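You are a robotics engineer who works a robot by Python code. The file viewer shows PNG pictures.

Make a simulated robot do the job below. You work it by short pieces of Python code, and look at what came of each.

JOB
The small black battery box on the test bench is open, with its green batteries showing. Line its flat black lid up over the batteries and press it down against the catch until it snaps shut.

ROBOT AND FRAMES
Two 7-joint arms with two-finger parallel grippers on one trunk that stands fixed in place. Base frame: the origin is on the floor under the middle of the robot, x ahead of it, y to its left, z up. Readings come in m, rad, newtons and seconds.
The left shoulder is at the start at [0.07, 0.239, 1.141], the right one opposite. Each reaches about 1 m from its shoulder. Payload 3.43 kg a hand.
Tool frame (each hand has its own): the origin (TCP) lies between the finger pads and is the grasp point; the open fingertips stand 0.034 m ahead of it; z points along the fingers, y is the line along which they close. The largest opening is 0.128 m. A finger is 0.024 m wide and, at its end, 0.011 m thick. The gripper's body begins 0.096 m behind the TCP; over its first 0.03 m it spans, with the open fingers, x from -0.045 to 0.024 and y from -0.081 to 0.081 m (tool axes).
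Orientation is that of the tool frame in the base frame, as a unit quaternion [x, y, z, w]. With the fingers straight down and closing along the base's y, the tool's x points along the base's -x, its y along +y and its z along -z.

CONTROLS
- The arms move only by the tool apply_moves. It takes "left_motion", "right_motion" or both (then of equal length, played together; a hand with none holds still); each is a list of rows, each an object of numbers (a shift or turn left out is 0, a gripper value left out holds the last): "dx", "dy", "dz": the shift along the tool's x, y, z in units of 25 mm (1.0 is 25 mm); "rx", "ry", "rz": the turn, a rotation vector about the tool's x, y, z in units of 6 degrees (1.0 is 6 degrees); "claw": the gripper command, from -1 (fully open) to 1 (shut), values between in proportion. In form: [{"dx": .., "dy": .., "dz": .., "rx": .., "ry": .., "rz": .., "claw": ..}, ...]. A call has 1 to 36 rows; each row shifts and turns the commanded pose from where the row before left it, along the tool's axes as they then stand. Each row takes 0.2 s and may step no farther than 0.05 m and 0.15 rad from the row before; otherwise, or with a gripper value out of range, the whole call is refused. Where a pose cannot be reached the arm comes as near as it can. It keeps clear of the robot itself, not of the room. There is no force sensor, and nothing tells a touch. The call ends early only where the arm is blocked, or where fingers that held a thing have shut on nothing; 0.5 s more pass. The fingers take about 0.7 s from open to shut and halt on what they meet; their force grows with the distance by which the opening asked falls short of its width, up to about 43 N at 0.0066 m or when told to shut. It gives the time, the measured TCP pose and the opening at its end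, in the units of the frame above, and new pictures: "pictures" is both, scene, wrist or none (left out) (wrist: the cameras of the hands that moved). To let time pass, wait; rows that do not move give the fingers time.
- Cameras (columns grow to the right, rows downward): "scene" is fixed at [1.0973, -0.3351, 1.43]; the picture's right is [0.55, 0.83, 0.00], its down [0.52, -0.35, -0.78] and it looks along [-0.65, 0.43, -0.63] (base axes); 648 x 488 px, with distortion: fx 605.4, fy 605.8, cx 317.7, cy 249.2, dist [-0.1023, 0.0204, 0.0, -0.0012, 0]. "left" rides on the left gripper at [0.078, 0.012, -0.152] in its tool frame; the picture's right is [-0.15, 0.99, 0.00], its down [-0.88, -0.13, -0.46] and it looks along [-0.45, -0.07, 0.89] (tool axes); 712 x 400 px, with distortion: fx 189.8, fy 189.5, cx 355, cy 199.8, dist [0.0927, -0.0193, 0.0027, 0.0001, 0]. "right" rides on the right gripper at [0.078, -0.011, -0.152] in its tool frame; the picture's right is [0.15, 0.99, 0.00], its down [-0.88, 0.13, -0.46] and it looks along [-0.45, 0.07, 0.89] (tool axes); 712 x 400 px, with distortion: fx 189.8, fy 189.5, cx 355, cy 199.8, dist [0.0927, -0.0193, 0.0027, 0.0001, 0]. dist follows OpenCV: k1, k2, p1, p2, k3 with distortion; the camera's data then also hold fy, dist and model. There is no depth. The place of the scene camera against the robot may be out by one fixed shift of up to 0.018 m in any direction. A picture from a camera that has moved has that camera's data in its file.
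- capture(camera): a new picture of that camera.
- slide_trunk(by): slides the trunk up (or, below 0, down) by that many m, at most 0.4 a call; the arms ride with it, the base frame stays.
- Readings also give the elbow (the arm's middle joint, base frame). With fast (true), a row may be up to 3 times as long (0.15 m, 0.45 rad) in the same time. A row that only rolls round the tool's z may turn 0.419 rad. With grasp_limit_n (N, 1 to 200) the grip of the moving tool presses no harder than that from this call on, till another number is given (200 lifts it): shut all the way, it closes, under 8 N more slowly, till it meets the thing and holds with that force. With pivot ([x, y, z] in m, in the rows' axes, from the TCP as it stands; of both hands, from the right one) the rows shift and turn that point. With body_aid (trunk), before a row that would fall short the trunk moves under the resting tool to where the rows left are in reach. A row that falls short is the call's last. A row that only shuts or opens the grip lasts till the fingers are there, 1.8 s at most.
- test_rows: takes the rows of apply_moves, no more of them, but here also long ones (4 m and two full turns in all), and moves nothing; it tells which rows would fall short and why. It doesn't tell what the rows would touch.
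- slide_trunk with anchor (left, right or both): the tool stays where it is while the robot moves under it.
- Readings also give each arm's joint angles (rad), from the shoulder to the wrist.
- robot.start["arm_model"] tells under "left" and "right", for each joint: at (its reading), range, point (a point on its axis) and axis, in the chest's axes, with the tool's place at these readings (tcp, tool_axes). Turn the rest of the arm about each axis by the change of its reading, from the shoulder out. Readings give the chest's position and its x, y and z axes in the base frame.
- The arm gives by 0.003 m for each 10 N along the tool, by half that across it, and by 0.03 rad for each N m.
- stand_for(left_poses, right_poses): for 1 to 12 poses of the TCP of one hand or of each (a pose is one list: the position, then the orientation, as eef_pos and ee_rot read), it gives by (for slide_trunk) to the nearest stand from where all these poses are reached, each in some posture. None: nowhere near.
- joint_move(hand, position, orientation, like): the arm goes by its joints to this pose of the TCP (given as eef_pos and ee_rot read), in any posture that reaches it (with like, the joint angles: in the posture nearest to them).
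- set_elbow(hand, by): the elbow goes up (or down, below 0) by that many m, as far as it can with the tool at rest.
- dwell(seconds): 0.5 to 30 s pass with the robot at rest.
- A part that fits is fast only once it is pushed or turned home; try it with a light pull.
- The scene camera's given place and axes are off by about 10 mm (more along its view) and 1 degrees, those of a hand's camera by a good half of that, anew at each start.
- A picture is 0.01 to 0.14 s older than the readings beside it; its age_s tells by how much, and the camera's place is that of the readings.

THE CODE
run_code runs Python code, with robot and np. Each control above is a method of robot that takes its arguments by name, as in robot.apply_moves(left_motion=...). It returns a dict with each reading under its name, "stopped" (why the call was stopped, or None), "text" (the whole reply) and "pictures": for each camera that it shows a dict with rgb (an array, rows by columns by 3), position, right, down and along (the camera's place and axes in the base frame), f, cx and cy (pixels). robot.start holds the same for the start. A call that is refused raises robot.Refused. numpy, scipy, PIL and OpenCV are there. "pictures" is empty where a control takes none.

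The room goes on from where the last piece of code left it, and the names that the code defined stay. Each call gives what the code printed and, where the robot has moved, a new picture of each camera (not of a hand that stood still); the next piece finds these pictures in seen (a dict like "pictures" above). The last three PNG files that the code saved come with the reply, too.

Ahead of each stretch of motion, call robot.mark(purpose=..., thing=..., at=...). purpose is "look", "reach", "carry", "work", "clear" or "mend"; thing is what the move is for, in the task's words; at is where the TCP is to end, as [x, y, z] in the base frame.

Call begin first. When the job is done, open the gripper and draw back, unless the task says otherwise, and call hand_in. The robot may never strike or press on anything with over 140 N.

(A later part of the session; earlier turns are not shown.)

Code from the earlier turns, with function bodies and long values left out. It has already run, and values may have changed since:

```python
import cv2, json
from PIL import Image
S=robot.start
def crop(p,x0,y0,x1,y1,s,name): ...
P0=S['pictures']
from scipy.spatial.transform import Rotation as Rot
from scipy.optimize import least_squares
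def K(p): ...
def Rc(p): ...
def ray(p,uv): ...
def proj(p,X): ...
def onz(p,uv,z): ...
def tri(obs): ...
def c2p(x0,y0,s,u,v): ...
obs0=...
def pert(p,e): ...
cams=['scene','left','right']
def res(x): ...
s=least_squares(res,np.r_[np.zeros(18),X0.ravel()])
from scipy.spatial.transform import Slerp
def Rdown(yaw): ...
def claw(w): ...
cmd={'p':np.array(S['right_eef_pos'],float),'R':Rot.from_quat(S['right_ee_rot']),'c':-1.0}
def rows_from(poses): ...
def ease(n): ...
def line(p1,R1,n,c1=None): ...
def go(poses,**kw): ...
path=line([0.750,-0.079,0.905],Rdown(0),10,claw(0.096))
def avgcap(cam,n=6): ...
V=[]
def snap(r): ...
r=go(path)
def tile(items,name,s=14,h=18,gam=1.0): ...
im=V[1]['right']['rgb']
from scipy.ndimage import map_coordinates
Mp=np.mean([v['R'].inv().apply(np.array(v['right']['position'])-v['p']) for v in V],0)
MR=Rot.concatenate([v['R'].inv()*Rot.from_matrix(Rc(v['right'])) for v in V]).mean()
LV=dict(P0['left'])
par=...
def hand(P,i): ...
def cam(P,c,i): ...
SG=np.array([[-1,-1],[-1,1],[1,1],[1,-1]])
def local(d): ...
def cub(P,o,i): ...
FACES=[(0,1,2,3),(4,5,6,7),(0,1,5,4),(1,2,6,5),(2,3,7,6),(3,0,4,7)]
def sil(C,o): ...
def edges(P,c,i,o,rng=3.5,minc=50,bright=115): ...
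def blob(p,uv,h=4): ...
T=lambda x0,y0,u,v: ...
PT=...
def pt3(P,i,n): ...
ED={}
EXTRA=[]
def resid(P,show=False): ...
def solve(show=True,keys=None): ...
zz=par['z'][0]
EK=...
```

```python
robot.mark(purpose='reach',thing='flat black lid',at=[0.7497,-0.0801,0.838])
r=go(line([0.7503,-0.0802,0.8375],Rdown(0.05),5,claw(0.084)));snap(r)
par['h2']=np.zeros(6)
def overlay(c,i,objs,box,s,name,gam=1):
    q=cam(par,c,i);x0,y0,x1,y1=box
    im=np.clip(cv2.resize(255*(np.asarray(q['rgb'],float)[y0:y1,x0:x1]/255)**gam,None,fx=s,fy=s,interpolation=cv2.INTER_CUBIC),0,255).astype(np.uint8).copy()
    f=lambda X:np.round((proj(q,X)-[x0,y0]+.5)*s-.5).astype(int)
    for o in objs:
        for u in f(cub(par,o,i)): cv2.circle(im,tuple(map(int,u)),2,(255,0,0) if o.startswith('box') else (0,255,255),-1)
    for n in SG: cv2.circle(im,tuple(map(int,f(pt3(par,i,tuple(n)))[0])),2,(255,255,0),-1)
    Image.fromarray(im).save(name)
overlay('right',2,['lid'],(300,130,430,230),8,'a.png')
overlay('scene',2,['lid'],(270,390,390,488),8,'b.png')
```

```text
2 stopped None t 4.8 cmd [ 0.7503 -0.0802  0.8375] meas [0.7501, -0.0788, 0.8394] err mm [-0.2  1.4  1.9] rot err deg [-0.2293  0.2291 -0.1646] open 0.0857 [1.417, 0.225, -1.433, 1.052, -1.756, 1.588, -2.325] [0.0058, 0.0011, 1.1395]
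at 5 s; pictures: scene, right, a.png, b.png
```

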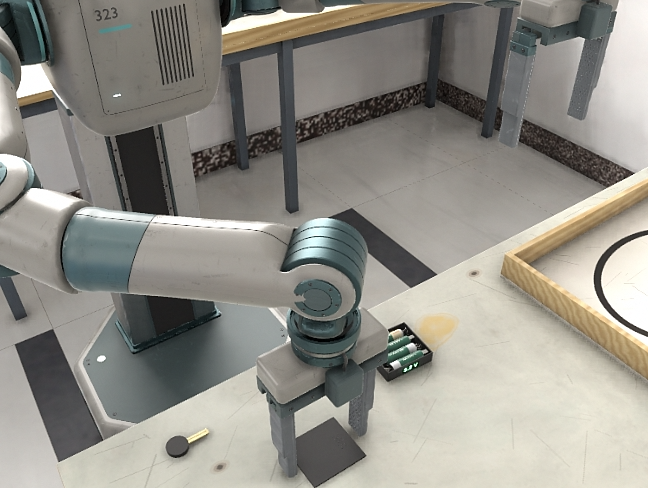

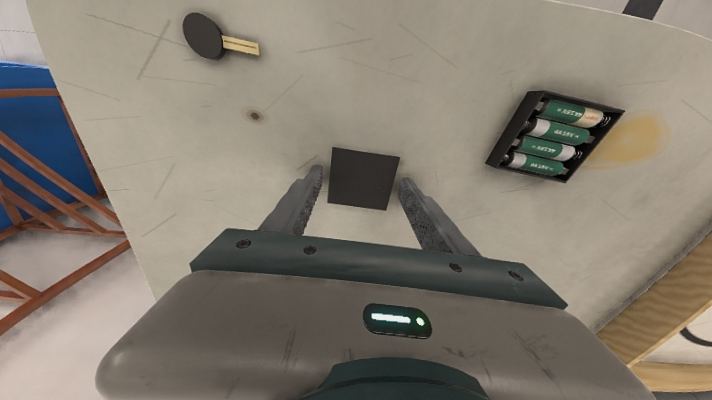

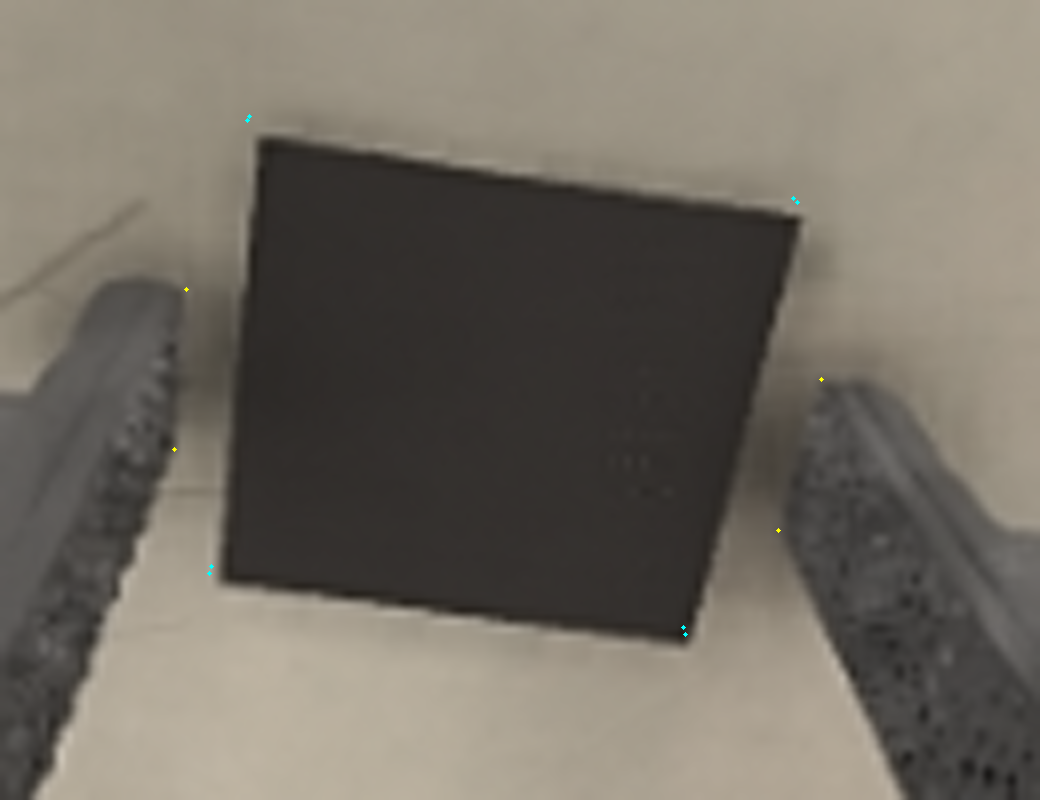

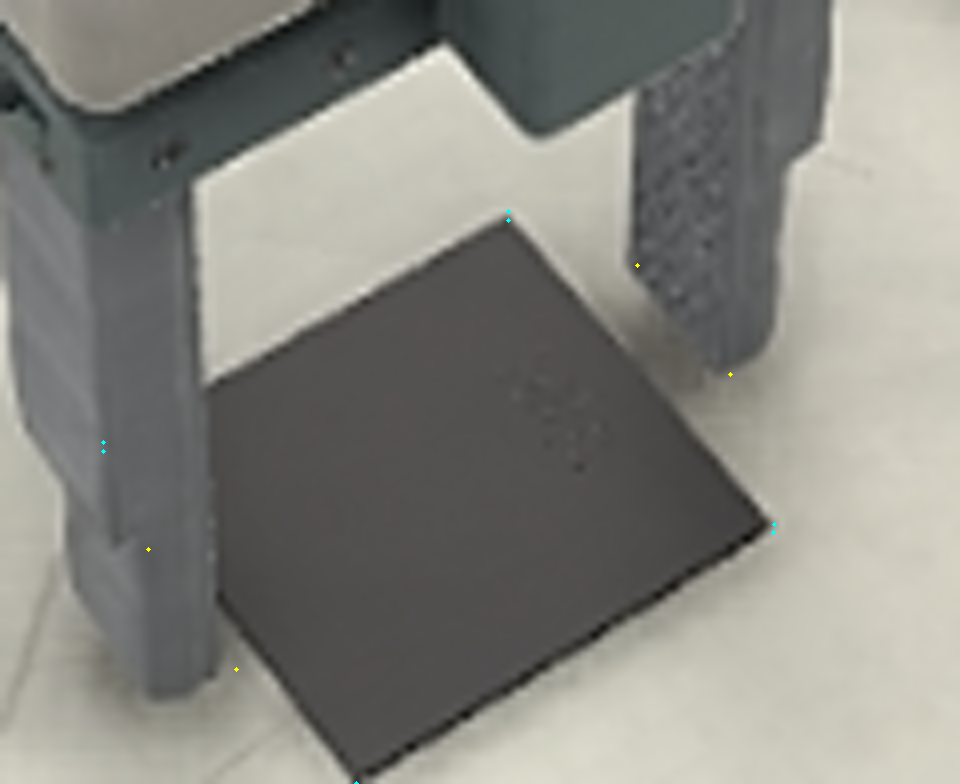

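```python
for v in V: print(v['R'].inv().apply(np.array(v['right']['position'])-v['p']),np.degrees((MR.inv()*v['R'].inv()*Rot.from_matrix(Rc(v['right']))).as_rotvec()))
print(robot.capture(camera='right')['text'])
tile([(V[2]['right'],(317,174)),(V[2]['right'],(404,188)),(V[2]['scene'],(289,468)),(V[2]['scene'],(357,426))],'a.png')
```

```text
[ 0.078  -0.0123 -0.1521] [-0.011   0.0503 -0.0709]
[ 0.0773 -0.013  -0.1535] [ 0.011  -0.0503  0.0709]
[ 0.0796 -0.0129 -0.1518] [ 0.0204 -0.0004 -0.0247]
taken
a.png origin 299 156
a.png origin 386 170
a.png origin 271 450
a.png origin 339 408
at 5 s; pictures: a.png
```

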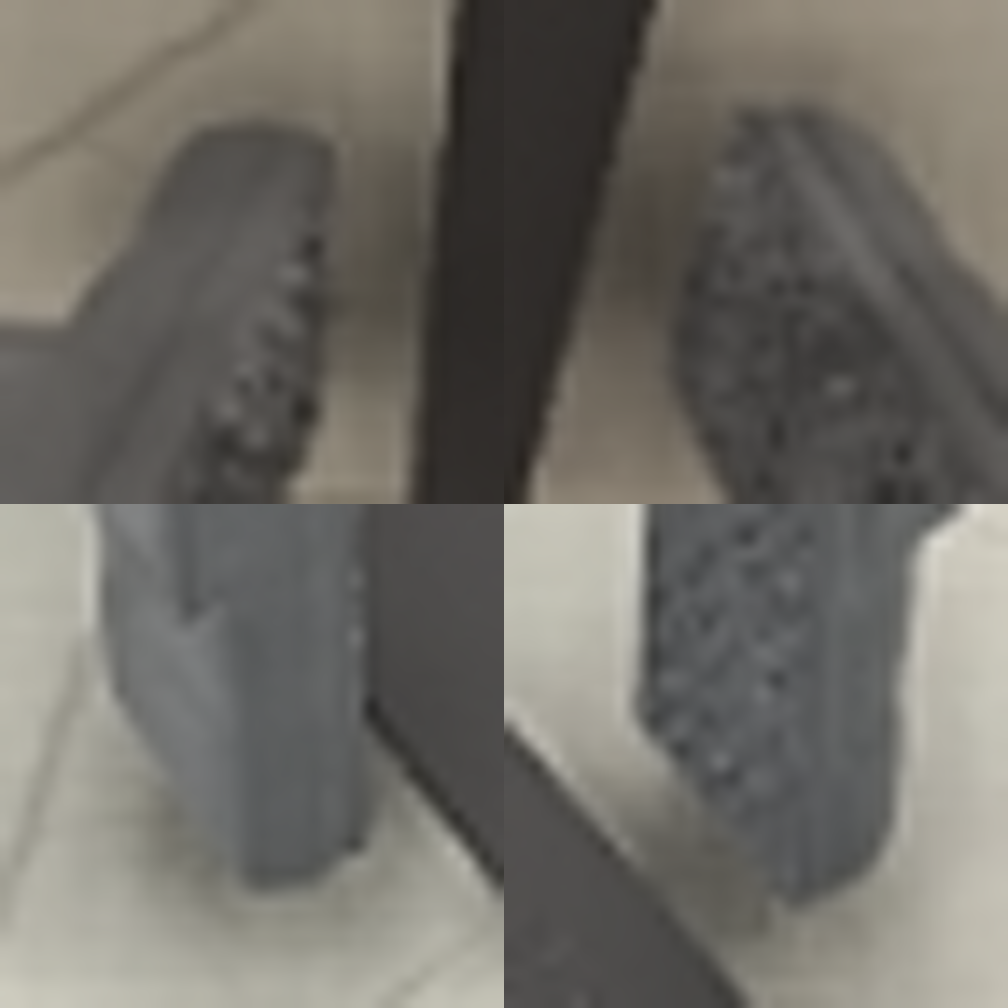

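```python
PT+=[('right',2,(1,-1),T(299,156,337,140),.6),('right',2,(1,1),T(386,170,735,104),.6),('right',2,(-1,1),T(386,170,668,372),.7),('right',2,(-1,-1),T(299,156,321,420),.8),
('scene',2,(-1,-1),T(271,450,368,845),.6),('scene',2,(1,1),T(339,408,638,718),.5),('scene',2,(-1,1),T(339,408,795,912),.6),
('right',2,'spotR',blob(V[2]['right'],(254,115),7),.2)]
def pt3(P,i,n):
    if isinstance(n,str): return np.r_[P[n],P['z']]
    p,R=hand(P,i);f=P['fg'];return p+R.apply([n[0]*f[0]+f[1],n[1]*((V[i]['w']+P.get('w%d'%i,[0])[0])/2+f[2]),.034])
for i in range(3):par['w%d'%i]=np.zeros(1)
def resid(P,show=False):
    r=[];CC={}
    def cc(c,i):
        if (c,i) not in CC: CC[c,i]=cam(P,c,i)
        return CC[c,i]
    for c,i,n,uv,sg in PT:
        e=proj(cc(c,i),pt3(P,i,n))[0]-uv;r.append(e/sg)
        if show and abs(e).max()>.4:print(c,i,n,np.round(e,2))
    for (c,i,o),E in ED.items():
        if len(E)==0: continue
        C=cub(P,o,i);a,b=E[:,0].astype(int),E[:,1].astype(int)
        e=((proj(cc(c,i),C[a]+(C[b]-C[a])*E[:,2:3])-E[:,3:5])*E[:,5:7]).sum(1)+P['bias'][cams.index(c)];r.append(e/.4)
        if show:print(c,i,o,len(e),'rms %.2f'%e.std(),{(int(x),int(y)):round(float(np.median(e[(a==x)&(b==y)])),2) for x,y in set(zip(a,b))})
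    r+=[P['sc']/([.02]*3+[.012]*3),P['lf']/([.005]*3+[.007]*3),P['mt']/([.006]*3+[.007]*3),(P['fg']-[.0115,0,0])/[.001,.0004,.0006],P['bias']/.3]
    r+=[P[k]/([.0008]*3+[.0025]*3) for k in P if k[0]=='h' and k[1:].isdigit()]
    r+=[P[k]/.0004 for k in P if k[0]=='w' and k[1:].isdigit()]
    r+=[np.atleast_1d(f(P)) for f in EXTRA]
    return np.concatenate(r)
for it in range(2):
    for k in [('right',2,'lid'),('right',2,'box')]: ED[k]=edges(par,*k,rng=3.5 if it==0 else 1.5)
    solve(it==1)
def rep(i):
    p,R=hand(par,i);print('hand',p,np.degrees((R*Rdown(0).inv()).as_rotvec()),'tip centre',p+R.apply([0,0,.034]))
    print('tips over bench mm',[round((pt3(par,i,tuple(n))[2]-par['z'][0])*1e3,2) for n in SG])
for i in range(3):rep(i)
```

```text
left 0 corner [-1.91  0.2 ]
right 0 corner [0.85 1.07]
right 1 (-1, -1) [-0.41  0.77]
scene 0 lid 102 rms 0.08 {(0, 1): -0.02, (6, 7): -0.03, (1, 2): -0.01, (4, 7): -0.0}
scene 0 box 74 rms 0.08 {(0, 1): 0.03, (1, 2): 0.01, (0, 4): -0.13, (6, 7): 0.06, (2, 6): 0.14, (4, 7): 0.03}
left 0 lid 55 rms 0.08 {(2, 3): 0.09, (4, 5): 0.03, (0, 3): 0.01, (5, 6): 0.01}
left 0 box 24 rms 0.22 {(2, 3): -0.11, (0, 3): 0.12}
right 0 box 62 rms 0.14 {(1, 2): -0.02, (1, 5): 0.42, (3, 7): 0.02, (2, 3): 0.01, (4, 5): -0.07, (4, 7): 0.03}
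right 1 box 56 rms 0.15 {(0, 1): 0.01, (1, 2): 0.0, (0, 4): -0.15, (3, 7): -0.06, (2, 3): -0.13, (4, 7): -0.05}
right 1 lid 94 rms 0.10 {(2, 3): -0.02, (4, 5): -0.01, (1, 2): 0.04, (0, 3): 0.01}
right 2 lid 86 rms 0.11 {(2, 3): -0.01, (4, 5): 0.01, (1, 2): 0.0, (0, 3): -0.02}
right 2 box 78 rms 0.12 {(0, 1): -0.01, (1, 2): 0.01, (0, 4): -0.06, (2, 3): 0.07, (4, 7): 0.01}
sc [-0.0188  0.0278 -0.017   0.0017  0.0119 -0.011 ] +- [0.0028 0.0022 0.0025 0.0026 0.0037 0.0031]
lf [-0.002  -0.0004 -0.0019 -0.0063 -0.0001  0.0001] +- [0.0023 0.0022 0.0027 0.0034 0.0043 0.0029]
mt [-0.0012 -0.0068 -0.009  -0.0046 -0.0057 -0.0032] +- [0.0008 0.0005 0.0008 0.0021 0.0028 0.0026]
z [0.799] +- [0.0008]
lid [ 0.7504 -0.0796 -0.0004] +- [0.0008 0.0006 0.0031]
box [ 0.6826  0.0833 -0.0816] +- [0.0009 0.001  0.0034]
ld [0.0661 0.0722 0.0023] +- [0.0004 0.0004 0.0004]
bd [0.0657 0.0717 0.0165] +- [0.0003 0.0004 0.0003]
spotL [0.6222 0.2933] +- [0.0014 0.0019]
spotR [ 0.7009 -0.1899] +- [0.0008 0.0006]
corner [ 0.5923 -0.3469] +- [0.0016 0.0015]
fg [ 0.0116 -0.      0.0004] +- [0.0002 0.0004 0.0003]
bias [-0.1501 -0.261  -0.1872] +- [0.1151 0.0771 0.1046]
h0 [ 0.0003  0.0001  0.0001  0.001  -0.0004 -0.0005] +- [0.0007 0.0007 0.0007 0.0018 0.0022 0.0016]
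h1 [0.0006 0.0005 0.0004 0.0015 0.0005 0.0002] +- [0.0006 0.0006 0.0006 0.0018 0.0022 0.0015]
h2 [-0.0009 -0.0007 -0.0005 -0.001  -0.0008 -0.    ] +- [0.0007 0.0006 0.0006 0.0018 0.0021 0.0015]
w0 [0.] +- [0.0004]
w1 [-0.0001] +- [0.0004]
w2 [0.0001] +- [0.0004]
hand [ 0.6503 -0.3144  1.0011] [ 0.0558 -0.024  -0.0288] tip centre [ 0.6503 -0.3144  0.9671]
tips over bench mm [np.float64(168.06), np.float64(168.19), np.float64(168.18), np.float64(168.05)]
hand [ 0.7496 -0.0783  0.9066] [-0.0274  0.0315 -0.1054] tip centre [ 0.7496 -0.0783  0.8726]
tips over bench mm [np.float64(73.62), np.float64(73.57), np.float64(73.59), np.float64(73.63)]
hand [ 0.7492 -0.0795  0.8389] [-0.2853  0.1848 -0.1161] tip centre [ 0.7491 -0.0796  0.8049]
tips over bench mm [np.float64(6.11), np.float64(5.68), np.float64(5.76), np.float64(6.19)]
at 5 s; pictures: none, as the robot has not moved
```

```python
def rel(dp,drot_deg=(0,0,0)): return cmd['p']+np.array(dp),Rot.from_rotvec(np.radians(drot_deg))*cmd['R']
def newview(r,objs=('lid','box'),spots=('spotR','spotL')):
    snap(r);i=len(V)-1;par['h%d'%i]=np.zeros(6)
    for n in spots:
        u=proj(cam(par,'right',i),pt3(par,i,n))[0]
        if 15<u[0]<695 and 15<u[1]<150:
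            PT.append(('right',i,n,blob(V[i]['right'],blob(V[i]['right'],u,8),7),.25))
    for it in range(2):
        for o in objs: ED['right',i,o]=edges(par,'right',i,o,rng=3.5 if it==0 else 1.5)
        solve(False,['h%d'%i])
    rep(i);return i
robot.mark(purpose='reach',thing='flat black lid',at=[0.7504,-0.0796,0.833])
r=go(line(*rel([.0011,-.0001,-.0059],[.25,-.15,.08]),2))
i=newview(r)
overlay('right',i,['lid'],(300,130,430,230),8,'a.png')
overlay('scene',i,['lid'],(270,390,390,488),8,'b.png')
```

```text
3 stopped None t 5.7 cmd [ 0.7514 -0.0803  0.8316] meas [0.7485, -0.0808, 0.8341] err mm [-2.9 -0.5  2.5] rot err deg [-0.2498  0.1504 -0.2446] open 0.0857 [1.41, 0.227, -1.433, 1.052, -1.759, 1.576, -2.327] [0.0053, 0.0011, 1.1396]
hand [ 0.7497 -0.0799  0.8341] [-0.0115 -0.0853 -0.1381] tip centre [ 0.7497 -0.0799  0.8001]
tips over bench mm [np.float64(1.07), np.float64(1.06), np.float64(1.02), np.float64(1.04)]
at 6 s; pictures: scene, right, a.png, b.png
```

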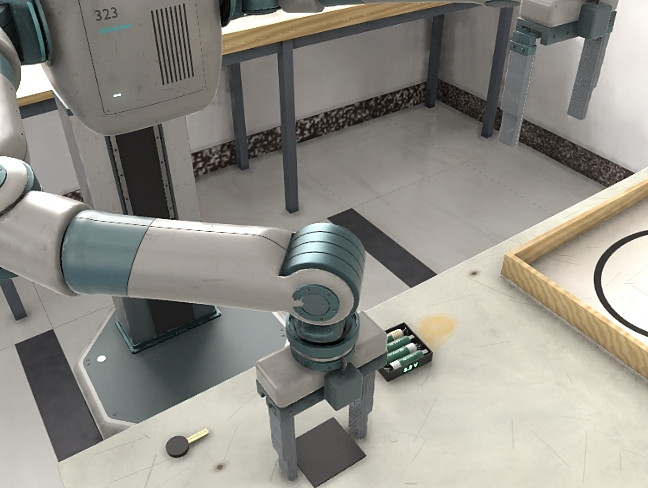

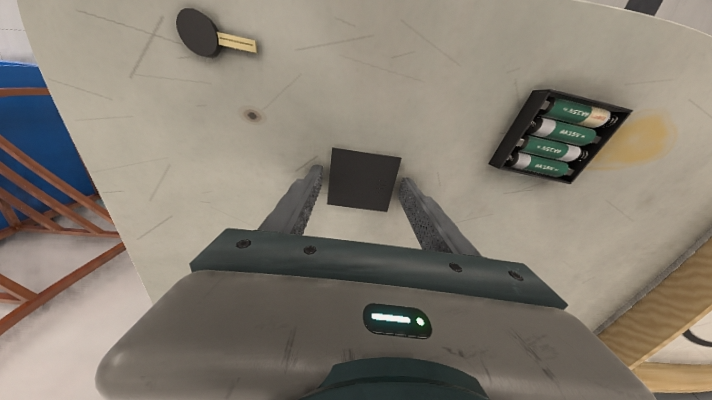

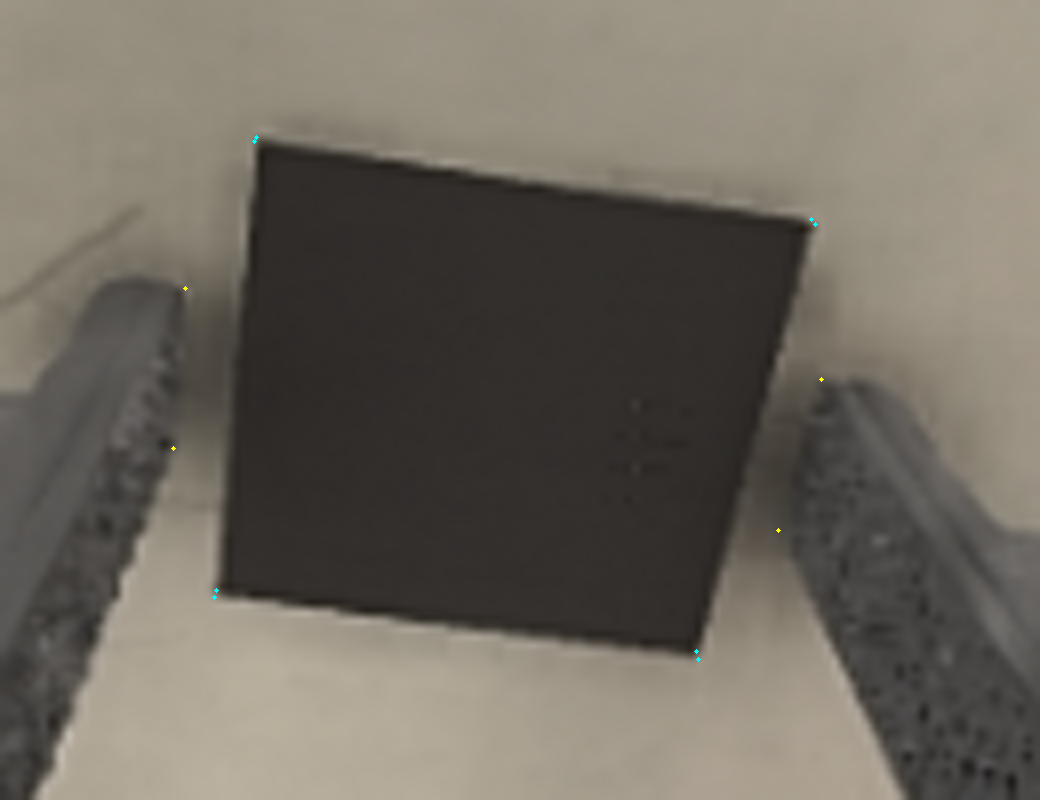

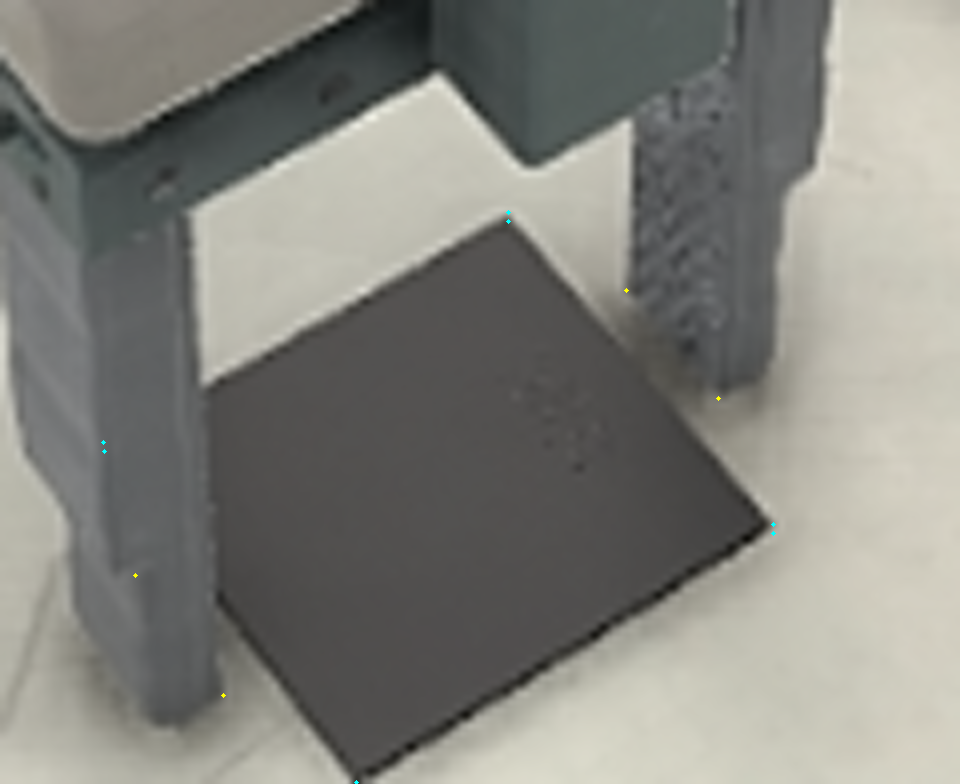

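```python
robot.mark(purpose='reach',thing='flat black lid',at=[0.750,-0.0797,0.8333])
p1,R1=rel([0.0002,0,-.0007])
r=go([(p1,R1,None),(p1,R1,1.0)],grasp_limit_n=20)
i=newview(r,objs=('box',))
overlay('right',i,['lid'],(300,130,430,230),8,'a.png')
overlay('scene',i,['lid'],(270,390,390,488),8,'b.png')
```

```text
4 stopped None t 7.1 cmd [ 0.7516 -0.0803  0.8309] meas [0.7505, -0.0812, 0.8336] err mm [-1.1 -0.9  2.7] rot err deg [-0.3648  0.2643 -0.0153] open 0.071 [1.41, 0.223, -1.435, 1.042, -1.758, 1.576, -2.337] [0.0044, -0.0001, 1.1398]
hand [ 0.7509 -0.0804  0.8339] [0.0172 0.0724 0.1105] tip centre [ 0.7508 -0.0804  0.7999]
tips over bench mm [np.float64(0.91), np.float64(0.93), np.float64(0.96), np.float64(0.94)]
at 7 s; pictures: scene, right, a.png, b.png
```

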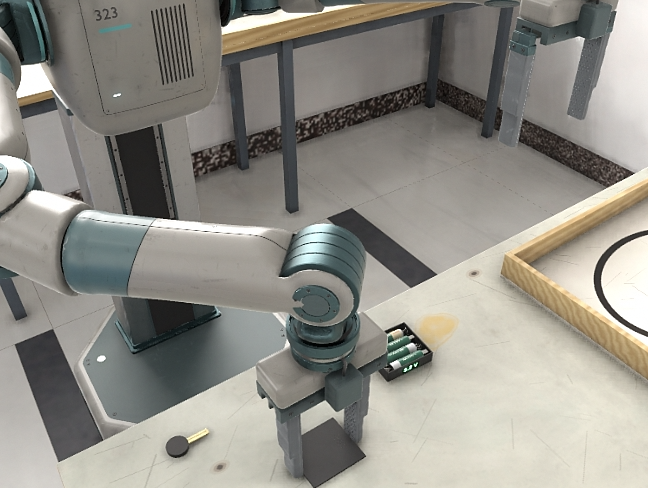

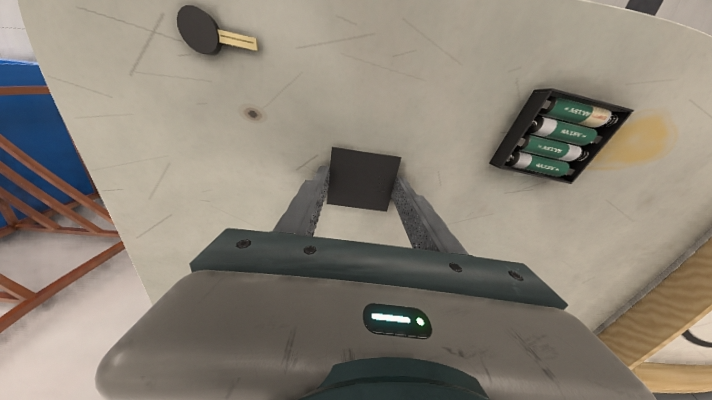

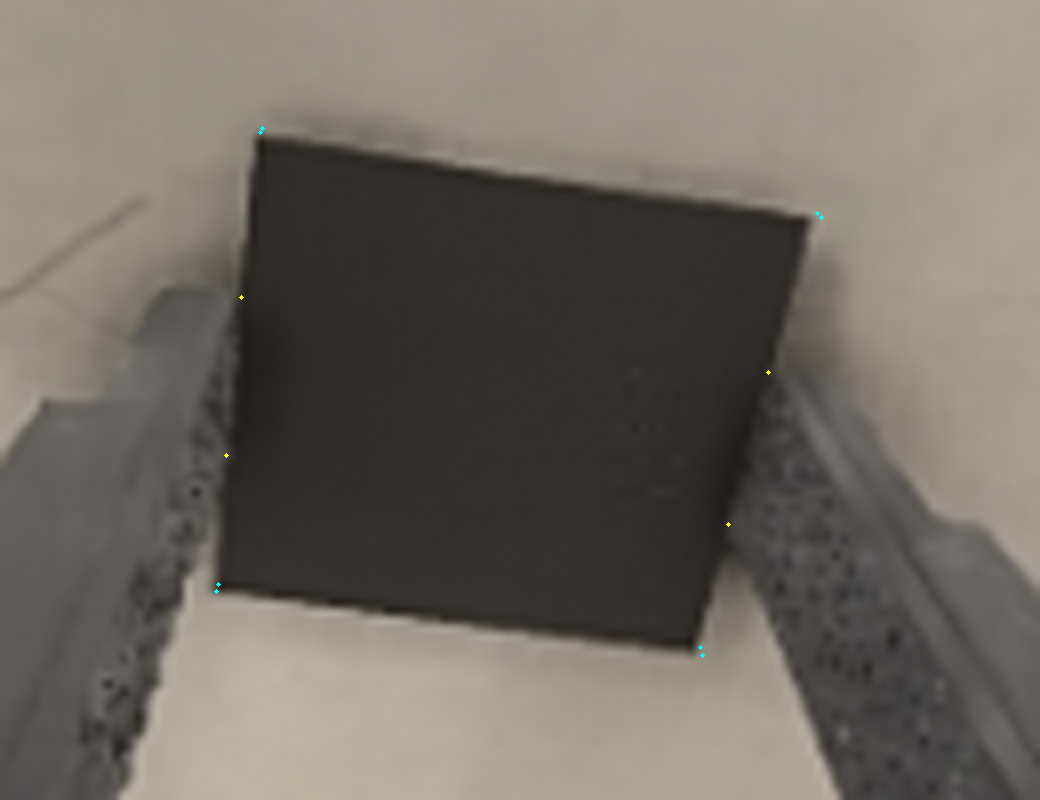

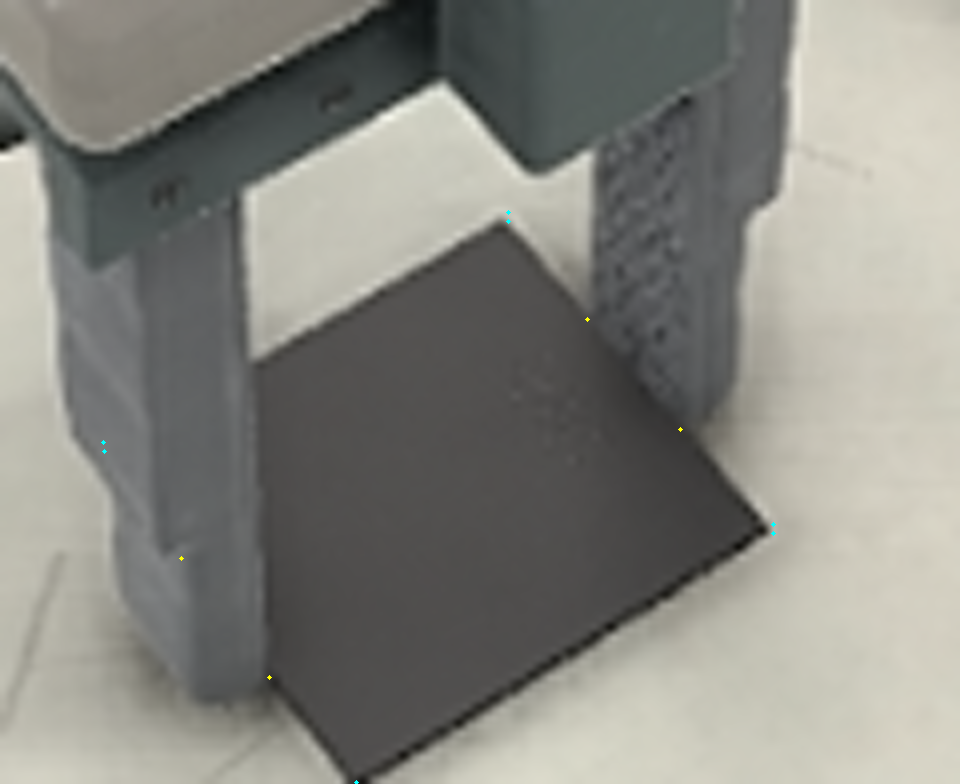

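```python
def bez(pts,R1,n,cl=None):
    from math import comb
    pts=[cmd['p']]+[np.array(p,float) for p in pts];m=len(pts)-1
    sl=Slerp([0,1],Rot.concatenate([cmd['R'],R1]))
    return [(sum(comb(m,k)*u**k*(1-u)**(m-k)*p for k,p in enumerate(pts)),sl(min(u,1)),None if cl is None else cl(u)) for u in ease(n)]
a=cmd['p'].copy();b=np.array([0.6840,0.0831,0.859])
_,R1=rel([0,0,0],[0,0,-4.70])
path=bez([a+[0,0,.04],a+[0,0,.065],b+[0,0,.04],b+[0,0,.02],b],R1,13)
for p,_,_ in path:print(p)
robot.mark(purpose='carry',thing='flat black lid',at=[0.683,0.0833,0.860])
r=go(path)
snap(r);i=len(V)-1;par['h%d'%i]=np.zeros(6)
par['held']=np.array([.0005,0,.035,0,0,0])
overlay('right',i,['held','box'],(300,130,430,230),8,'a.png',.7)
overlay('scene',i,['held','box'],(340,295,460,395),8,'b.png',.7)
```

```text
[ 0.7516 -0.0803  0.8342]
[ 0.7514 -0.0799  0.843 ]
[ 0.7503 -0.077   0.855 ]
[ 0.7462 -0.0673  0.8677]
[ 0.7377 -0.0468  0.8785]
[ 0.725  -0.0161  0.8855]
[0.7106 0.0189 0.8876]
[0.6979 0.0496 0.8851]
[0.6894 0.0701 0.8792]
[0.6853 0.0798 0.872 ]
[0.6842 0.0827 0.8653]
[0.684  0.0831 0.8607]
[0.684  0.0831 0.859 ]
5 stopped None t 10.1 cmd [0.684  0.0831 0.859 ] meas [0.6832, 0.0834, 0.8602] err mm [-0.8  0.3  1.2] rot err deg [-0.0123  0.0464 -0.1302] open 0.071 [1.44, -0.007, -1.449, 1.107, -1.747, 1.614, -1.962] [0.0058, 0.0025, 1.1407]
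at 10 s; pictures: scene, right, a.png, b.png
```

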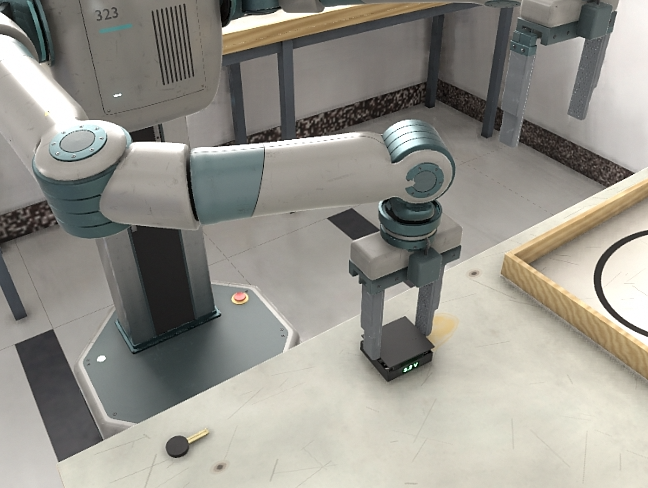

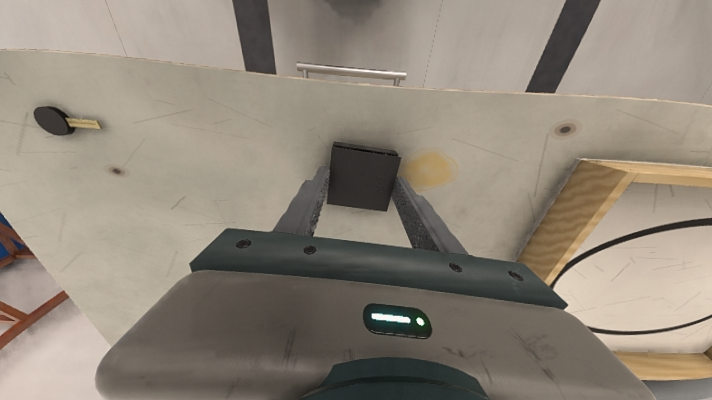

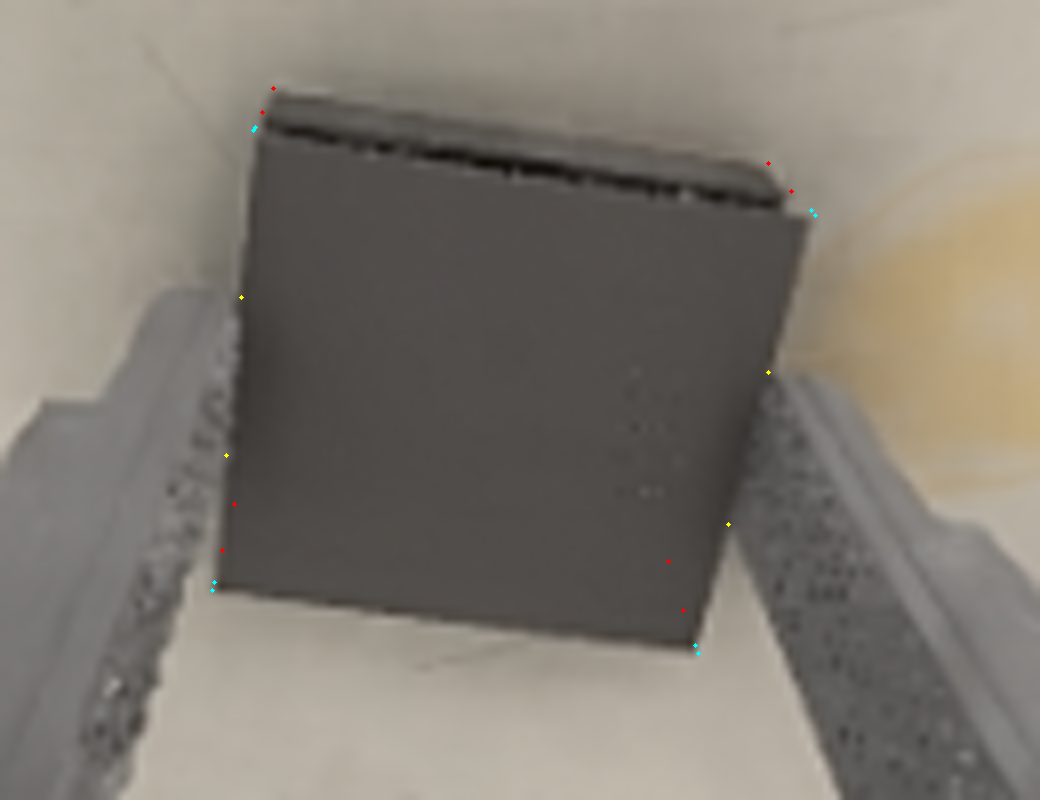

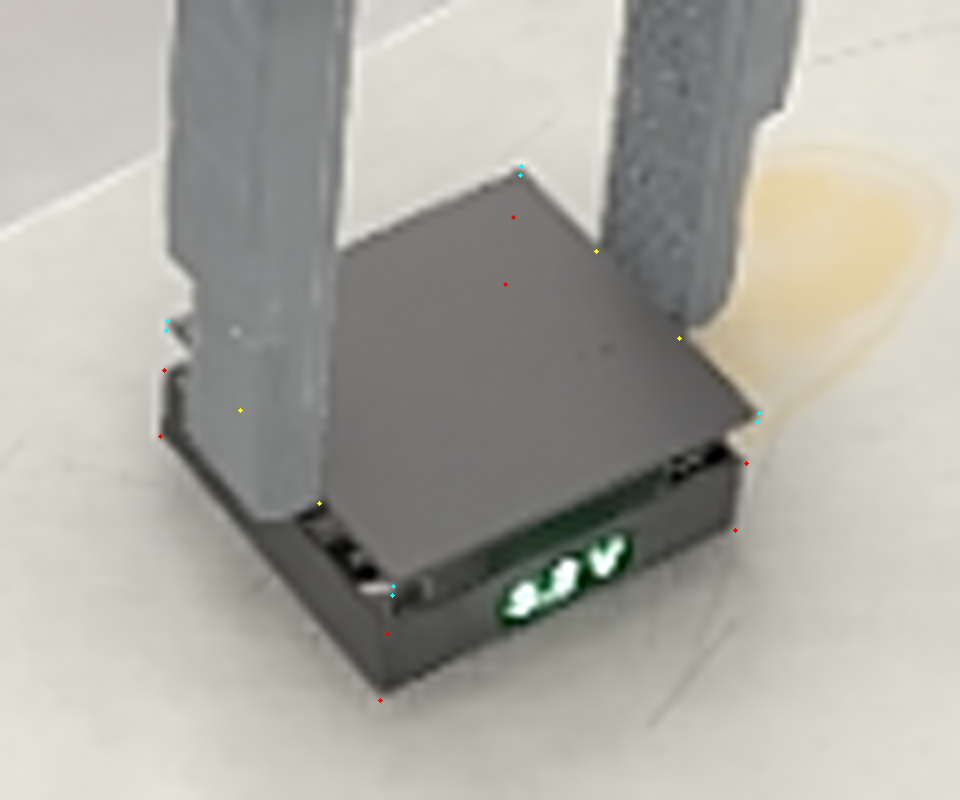

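```python
i=5
for n in('spotR','spotL'):
    u=proj(cam(par,'right',i),pt3(par,i,n))[0];bb=blob(V[i]['right'],blob(V[i]['right'],u,8),7);print(u,bb);PT.append(('right',i,n,bb,.25))
def keep(E,es): return E[[(int(a),int(b)) in es for a,b in E[:,:2]]]
EXTRA.append(lambda P:(P['held'][2:5]-[.035,0,0])/[.0004,.004,.004])
for it in range(2):
    ED['right',4,'held']=edges(par,'right',4,'held',rng=1.5)
    ED['right',5,'held']=keep(edges(par,'right',5,'held',rng=1.5),[(2,3),(1,2),(0,3)])
    ED['right',5,'box']=keep(edges(par,'right',5,'box',rng=1.5),[(4,5)])
    ED['scene',5,'held']=keep(edges(par,'scene',5,'held',rng=1.5,bright=150),[(0,1),(1,2)])
    solve(it==1)
rep(5)
def lidoff(o,i,b='box'):
    C=cub(par,o,i)[4:];B=cub(par,b,i)[:4];print('lid underside - box top, mm\n',(C-B)*1e3,'mean',(C-B).mean(0)*1e3)
    ya=lambda Q:np.degrees(np.arctan2(*(Q[3]-Q[0])[1::-1]));print('yaw lid,box',ya(C),ya(B))
lidoff('held',5)
```

```text
[116.4513 171.1836] (np.float64(116.29112076331529), np.float64(170.80885075477073))
[565.9519 128.5224] (np.float64(564.8192359709997), np.float64(129.30882646387158))
Traceback (most recent call last):
  File "code14", line 10, in <module>
    ED['right',5,'box']=keep(edges(par,'right',5,'box',rng=1.5),[(4,5)])
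                        ~~~~^^^^^^^^^^^^^^^^^^^^^^^^^^^^^^^^^^^^^^^^^^^^
  File "code14", line 5, in keep
    def keep(E,es): return E[[(int(a),int(b)) in es for a,b in E[:,:2]]]
                                                               ~^^^^^^
IndexError: too many indices for array: array is 1-dimensional, but 2 were indexed
at 10 s; pictures: none, as the robot has not moved
```

```python
def keep(E,es): return E[[(int(a),int(b)) in es for a,b in E[:,:2]]] if len(E) else E
for it in range(2):
    ED['right',4,'held']=edges(par,'right',4,'held',rng=1.5)
    ED['right',5,'held']=keep(edges(par,'right',5,'held',rng=1.5,minc=40,bright=100),[(2,3),(1,2),(0,3)])
    ED['right',5,'box']=keep(edges(par,'right',5,'box',rng=1.5,minc=25,bright=85),[(4,5)])
    ED['scene',5,'held']=keep(edges(par,'scene',5,'held',rng=1.5,bright=150),[(0,1),(1,2)])
    solve(it==1)
rep(5)
def lidoff(o,i,b='box'):
    C=cub(par,o,i)[4:];B=cub(par,b,i)[:4];print('lid underside - box top, mm\n',(C-B)*1e3,'mean',(C-B).mean(0)*1e3)
    ya=lambda Q:np.degrees(np.arctan2(*(Q[3]-Q[0])[1::-1]));print('yaw lid,box',ya(C),ya(B))
lidoff('held',5)
```

```text
left 0 corner [-1.8   0.23]
right 0 corner [0.89 1.08]
right 1 (-1, -1) [-0.42  0.79]
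scene 0 lid 102 rms 0.08 {(0, 1): -0.02, (6, 7): -0.04, (1, 2): -0.02, (4, 7): -0.01}
scene 0 box 74 rms 0.07 {(0, 1): 0.04, (1, 2): 0.02, (0, 4): -0.1, (6, 7): 0.03, (2, 6): 0.15, (4, 7): 0.04}
left 0 lid 55 rms 0.08 {(2, 3): 0.09, (4, 5): 0.03, (0, 3): 0.01, (5, 6): 0.01}
left 0 box 24 rms 0.22 {(2, 3): -0.12, (0, 3): 0.11}
right 0 box 62 rms 0.14 {(1, 2): -0.02, (1, 5): 0.45, (3, 7): 0.01, (2, 3): 0.01, (4, 5): -0.03, (4, 7): 0.03}
right 1 box 56 rms 0.15 {(0, 1): 0.03, (1, 2): 0.01, (0, 4): -0.1, (3, 7): -0.1, (2, 3): -0.15, (4, 7): -0.04}
right 1 lid 94 rms 0.10 {(2, 3): -0.03, (4, 5): -0.01, (1, 2): 0.03, (0, 3): 0.02}
right 2 lid 86 rms 0.11 {(2, 3): -0.02, (4, 5): -0.0, (1, 2): 0.0, (0, 3): -0.02}
right 2 box 78 rms 0.12 {(0, 1): -0.01, (1, 2): 0.0, (0, 4): -0.02, (2, 3): 0.06, (4, 7): -0.04}
right 3 lid 85 rms 0.10 {(2, 3): 0.03, (4, 5): 0.02, (1, 2): 0.0, (0, 3): -0.04}
right 3 box 73 rms 0.10 {(0, 1): 0.0, (1, 2): -0.01, (2, 3): -0.0, (4, 7): 0.01}
right 4 box 97 rms 0.13 {(0, 1): -0.01, (1, 2): 0.01, (0, 4): 0.09, (2, 3): 0.01, (4, 7): -0.08}
right 4 held 73 rms 0.11 {(2, 3): 0.01, (4, 5): 0.01, (1, 2): 0.02, (0, 3): 0.01}
right 5 held 40 rms 0.10 {(2, 3): -0.01, (1, 2): 0.01, (0, 3): 0.02}
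right 5 box 18 rms 0.17 {(4, 5): -0.08}
scene 5 held 23 rms 0.49 {(0, 1): -0.01, (1, 2): 0.05}
sc [-0.0196  0.027  -0.0174  0.0022  0.0114 -0.0118] +- [0.0024 0.0018 0.0021 0.0022 0.0032 0.0025]
lf [-0.0021 -0.0006 -0.0024 -0.0067 -0.0004 -0.0005] +- [0.0022 0.0016 0.0025 0.0033 0.0043 0.0025]
mt [-0.0012 -0.0069 -0.0088 -0.0052 -0.006  -0.0031] +- [0.0006 0.0004 0.0006 0.0016 0.002  0.0022]
z [0.7988] +- [0.0005]
lid [ 0.7502 -0.0799 -0.0006] +- [0.0006 0.0004 0.0026]
box [ 0.6824  0.083  -0.0825] +- [0.0007 0.0006 0.0027]
ld [0.066  0.0721 0.0023] +- [0.0003 0.0003 0.0003]
bd [0.0657 0.0717 0.0163] +- [0.0003 0.0004 0.0003]
spotL [0.6223 0.293 ] +- [0.001  0.0012]
spotR [ 0.7006 -0.1902] +- [0.0007 0.0005]
corner [ 0.592 -0.347] +- [0.0015 0.0014]
fg [ 0.0116 -0.      0.0004] +- [0.0002 0.0004 0.0002]
bias [-0.1208 -0.2373 -0.156 ] +- [0.1015 0.0699 0.0946]
h0 [ 0.     -0.0001 -0.      0.0002  0.0001 -0.0008] +- [0.0006 0.0007 0.0006 0.0015 0.0021 0.0013]
h1 [ 0.0003  0.0002  0.0003  0.0009  0.0008 -0.0003] +- [0.0004 0.0004 0.0004 0.0015 0.0021 0.0011]
h2 [-0.0011 -0.001  -0.0006 -0.0015 -0.0002 -0.0002] +- [0.0004 0.0004 0.0004 0.0016 0.0019 0.0011]
w0 [0.] +- [0.0004]
w1 [-0.0001] +- [0.0004]
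w2 [0.0001] +- [0.0004]
h3 [ 0.0009  0.0005 -0.0002 -0.0007 -0.001  -0.0006] +- [0.0004 0.0004 0.0004 0.0016 0.0019 0.0012]
h4 [ 0.0001  0.0005  0.0002  0.0014 -0.0004 -0.0003] +- [0.0004 0.0004 0.0004 0.0021 0.002  0.0012]
h5 [-0.0003 -0.0003  0.0005  0.0008  0.0001  0.0017] +- [0.0005 0.0006 0.0005 0.0016 0.0024 0.0013]
held [-0.0001 -0.0001  0.035   0.001   0.0003  0.0003] +- [0.0005 0.0002 0.0003 0.0036 0.0032 0.0032]
hand [0.6829 0.0831 0.8607] [ 0.2746 -0.1047 -4.6012] tip centre [0.683  0.0832 0.8267]
tips over bench mm [np.float64(27.69), np.float64(28.03), np.float64(28.0), np.float64(27.65)]
lid underside - box top, mm
 [[ 0.6091 -0.1318 10.3287]
 [ 0.5029  0.2723 10.604 ]
 [ 0.8243  0.3731 10.6914]
 [ 0.9305 -0.0309 10.4161]] mean [ 0.7167  0.1207 10.5101]
yaw lid,box -4.618074018202072 -4.7283453765236905
at 10 s; pictures: none, as the robot has not moved
```

```python
robot.mark(purpose='carry',thing='flat black lid',at=[0.6823,0.0831,0.850])
r=go(line(*rel([-.0006,0,-.0107],[-.2,.07,-.1]),3))
def heldview(r,free=True):
    i=newview(r,objs=())
    o='held%d'%i;par[o]=par['held'].copy()
    ED['right',i,o]=keep(edges(par,'right',i,o,rng=2,minc=40,bright=100),[(2,3),(1,2),(0,3)])
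    ED['scene',i,o]=keep(edges(par,'scene',i,o,rng=2,bright=150),[(0,1),(1,2)])
    EXTRA.append(lambda P,o=o:(P[o]-P['held'])/[.0003,.0003,.001,.01,.01,.004])
    solve(False,[o,'h%d'%i]);rep(i);print(par[o]);lidoff(o,i)
    overlay('right',i,[o,'box'],(300,130,430,230),8,'a.png',.7)
    overlay('scene',i,[o,'box'],(340,295,460,395),8,'b.png',.7)
    return i
i=heldview(r)
```

```text
6 stopped None t 10.9 cmd [0.6834 0.0831 0.8483] meas [0.6811, 0.0831, 0.8531] err mm [-2.3  0.   4.8] rot err deg [ 0.183  -0.1383 -0.0304] open 0.071 [1.429, -0.003, -1.454, 1.107, -1.754, 1.602, -1.963] [0.0054, 0.0014, 1.1402]
hand [0.6814 0.0828 0.8528] [ 0.1852 -0.2507 -4.7279] tip centre [0.6816 0.0829 0.8188]
tips over bench mm [np.float64(19.91), np.float64(20.16), np.float64(20.06), np.float64(19.81)]
hand [0.6816 0.0829 0.8525] [ 0.2307 -0.2504 -4.6792] tip centre [0.6818 0.0831 0.8185]
tips over bench mm [np.float64(19.55), np.float64(19.85), np.float64(19.75), np.float64(19.45)]
[-0.0003 -0.      0.0353  0.0015 -0.0042  0.0005]
lid underside - box top, mm
 [[-0.5052 -0.2273  1.6396]
 [-0.5005  0.1679  1.8355]
 [-0.1898  0.1664  2.3924]
 [-0.1944 -0.2289  2.1965]] mean [-0.3475 -0.0305  2.016 ]
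yaw lid,box -4.707474276382186 -4.7283453765236905
at 11 s; pictures: scene, right, a.png, b.png
```

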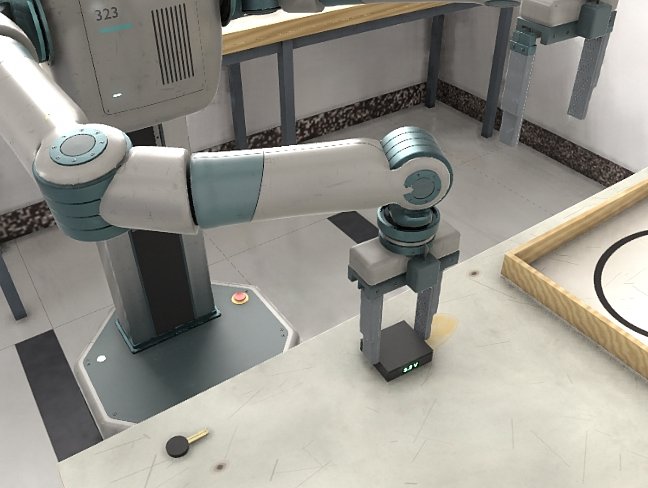

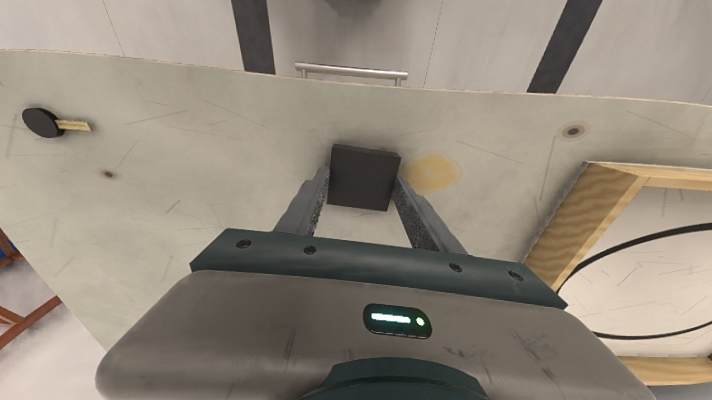

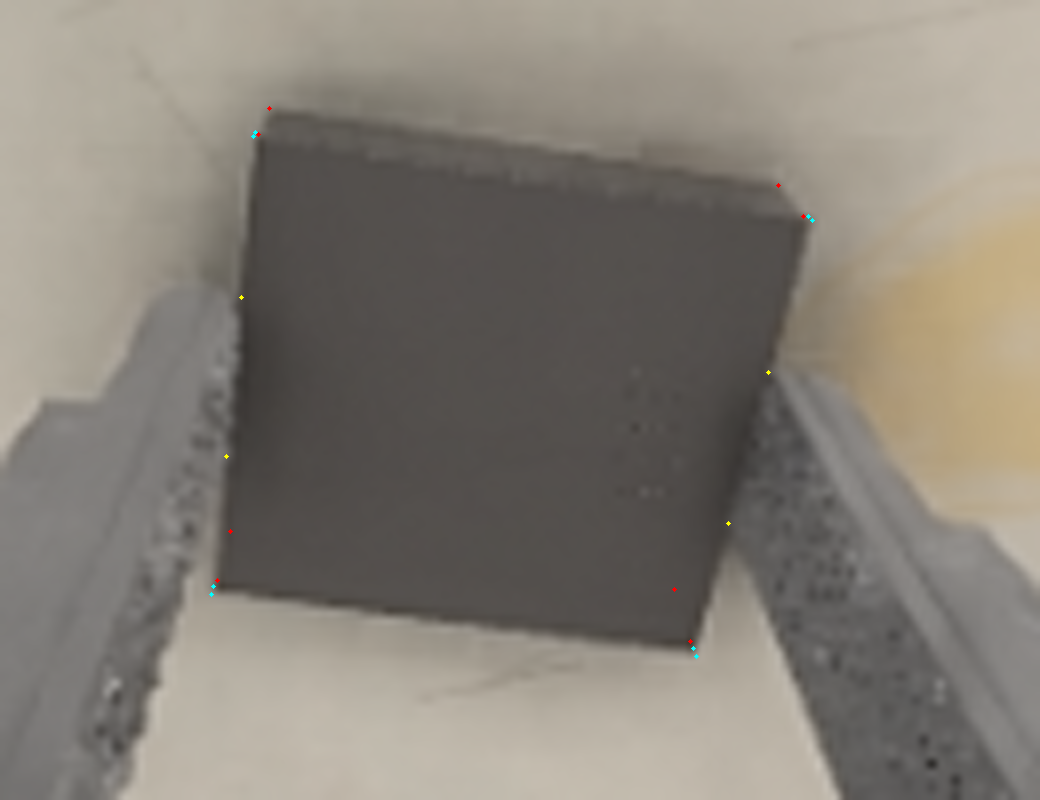

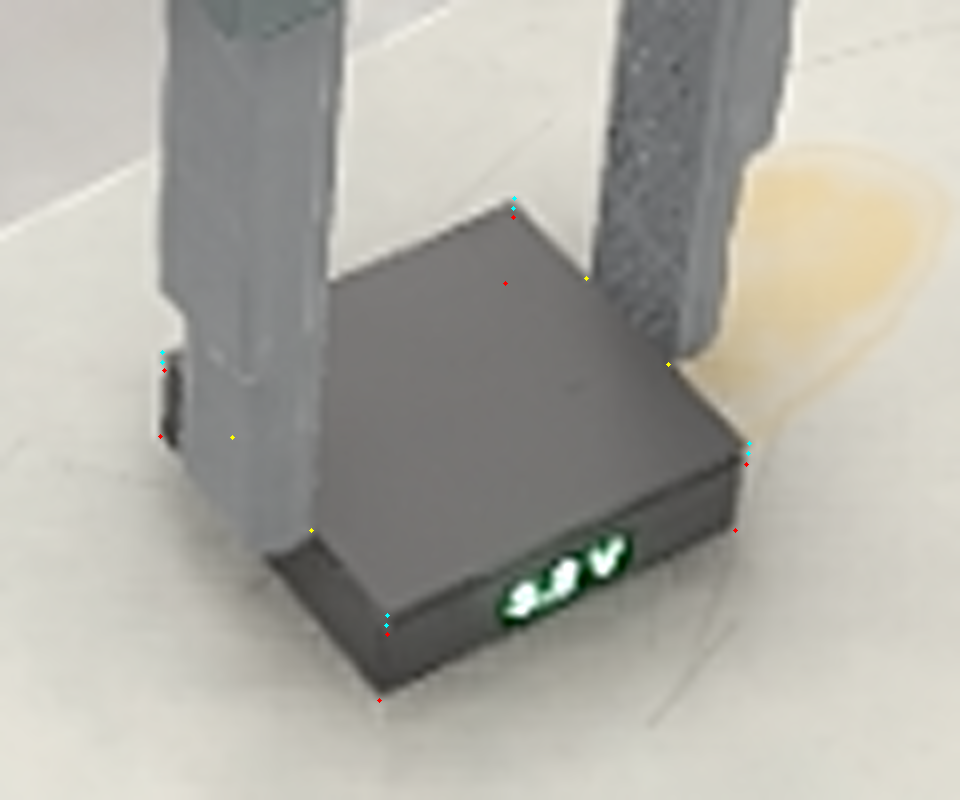

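```python
robot.mark(purpose='work',thing='flat black lid',at=[0.6822,0.0830,0.850])
r=go(line(*rel([.0007,0,-.0055],[-.1,.15,0]),4))
i=heldview(r)
```

```text
7 stopped None t 11.8 cmd [0.6841 0.0831 0.8428] meas [0.682, 0.0822, 0.8498] err mm [-2.1 -0.9  7. ] rot err deg [-0.0512 -0.0452  0.1986] open 0.071 [1.429, -0.014, -1.457, 1.087, -1.752, 1.606, -1.972] [0.005, 0.0011, 1.1401]
hand [0.6825 0.0831 0.8508] [ 0.0155  0.0172 -4.5587] tip centre [0.6825 0.0831 0.8168]
tips over bench mm [np.float64(17.99), np.float64(18.01), np.float64(18.02), np.float64(18.0)]
hand [0.6825 0.0831 0.8509] [-0.0058  0.0096 -4.5626] tip centre [0.6825 0.0831 0.8169]
tips over bench mm [np.float64(18.13), np.float64(18.12), np.float64(18.12), np.float64(18.13)]
[-0.0001 -0.0001  0.0348  0.0007 -0.0006  0.0007]
lid underside - box top, mm
 [[ 0.0855 -0.3412  0.9671]
 [-0.0396  0.0649  0.911 ]
 [ 0.2832  0.1835  0.9394]
 [ 0.4084 -0.2226  0.9955]] mean [ 0.1844 -0.0788  0.9532]
yaw lid,box -4.602619324339701 -4.7283453765236905
at 12 s; pictures: scene, a.png, b.png
```

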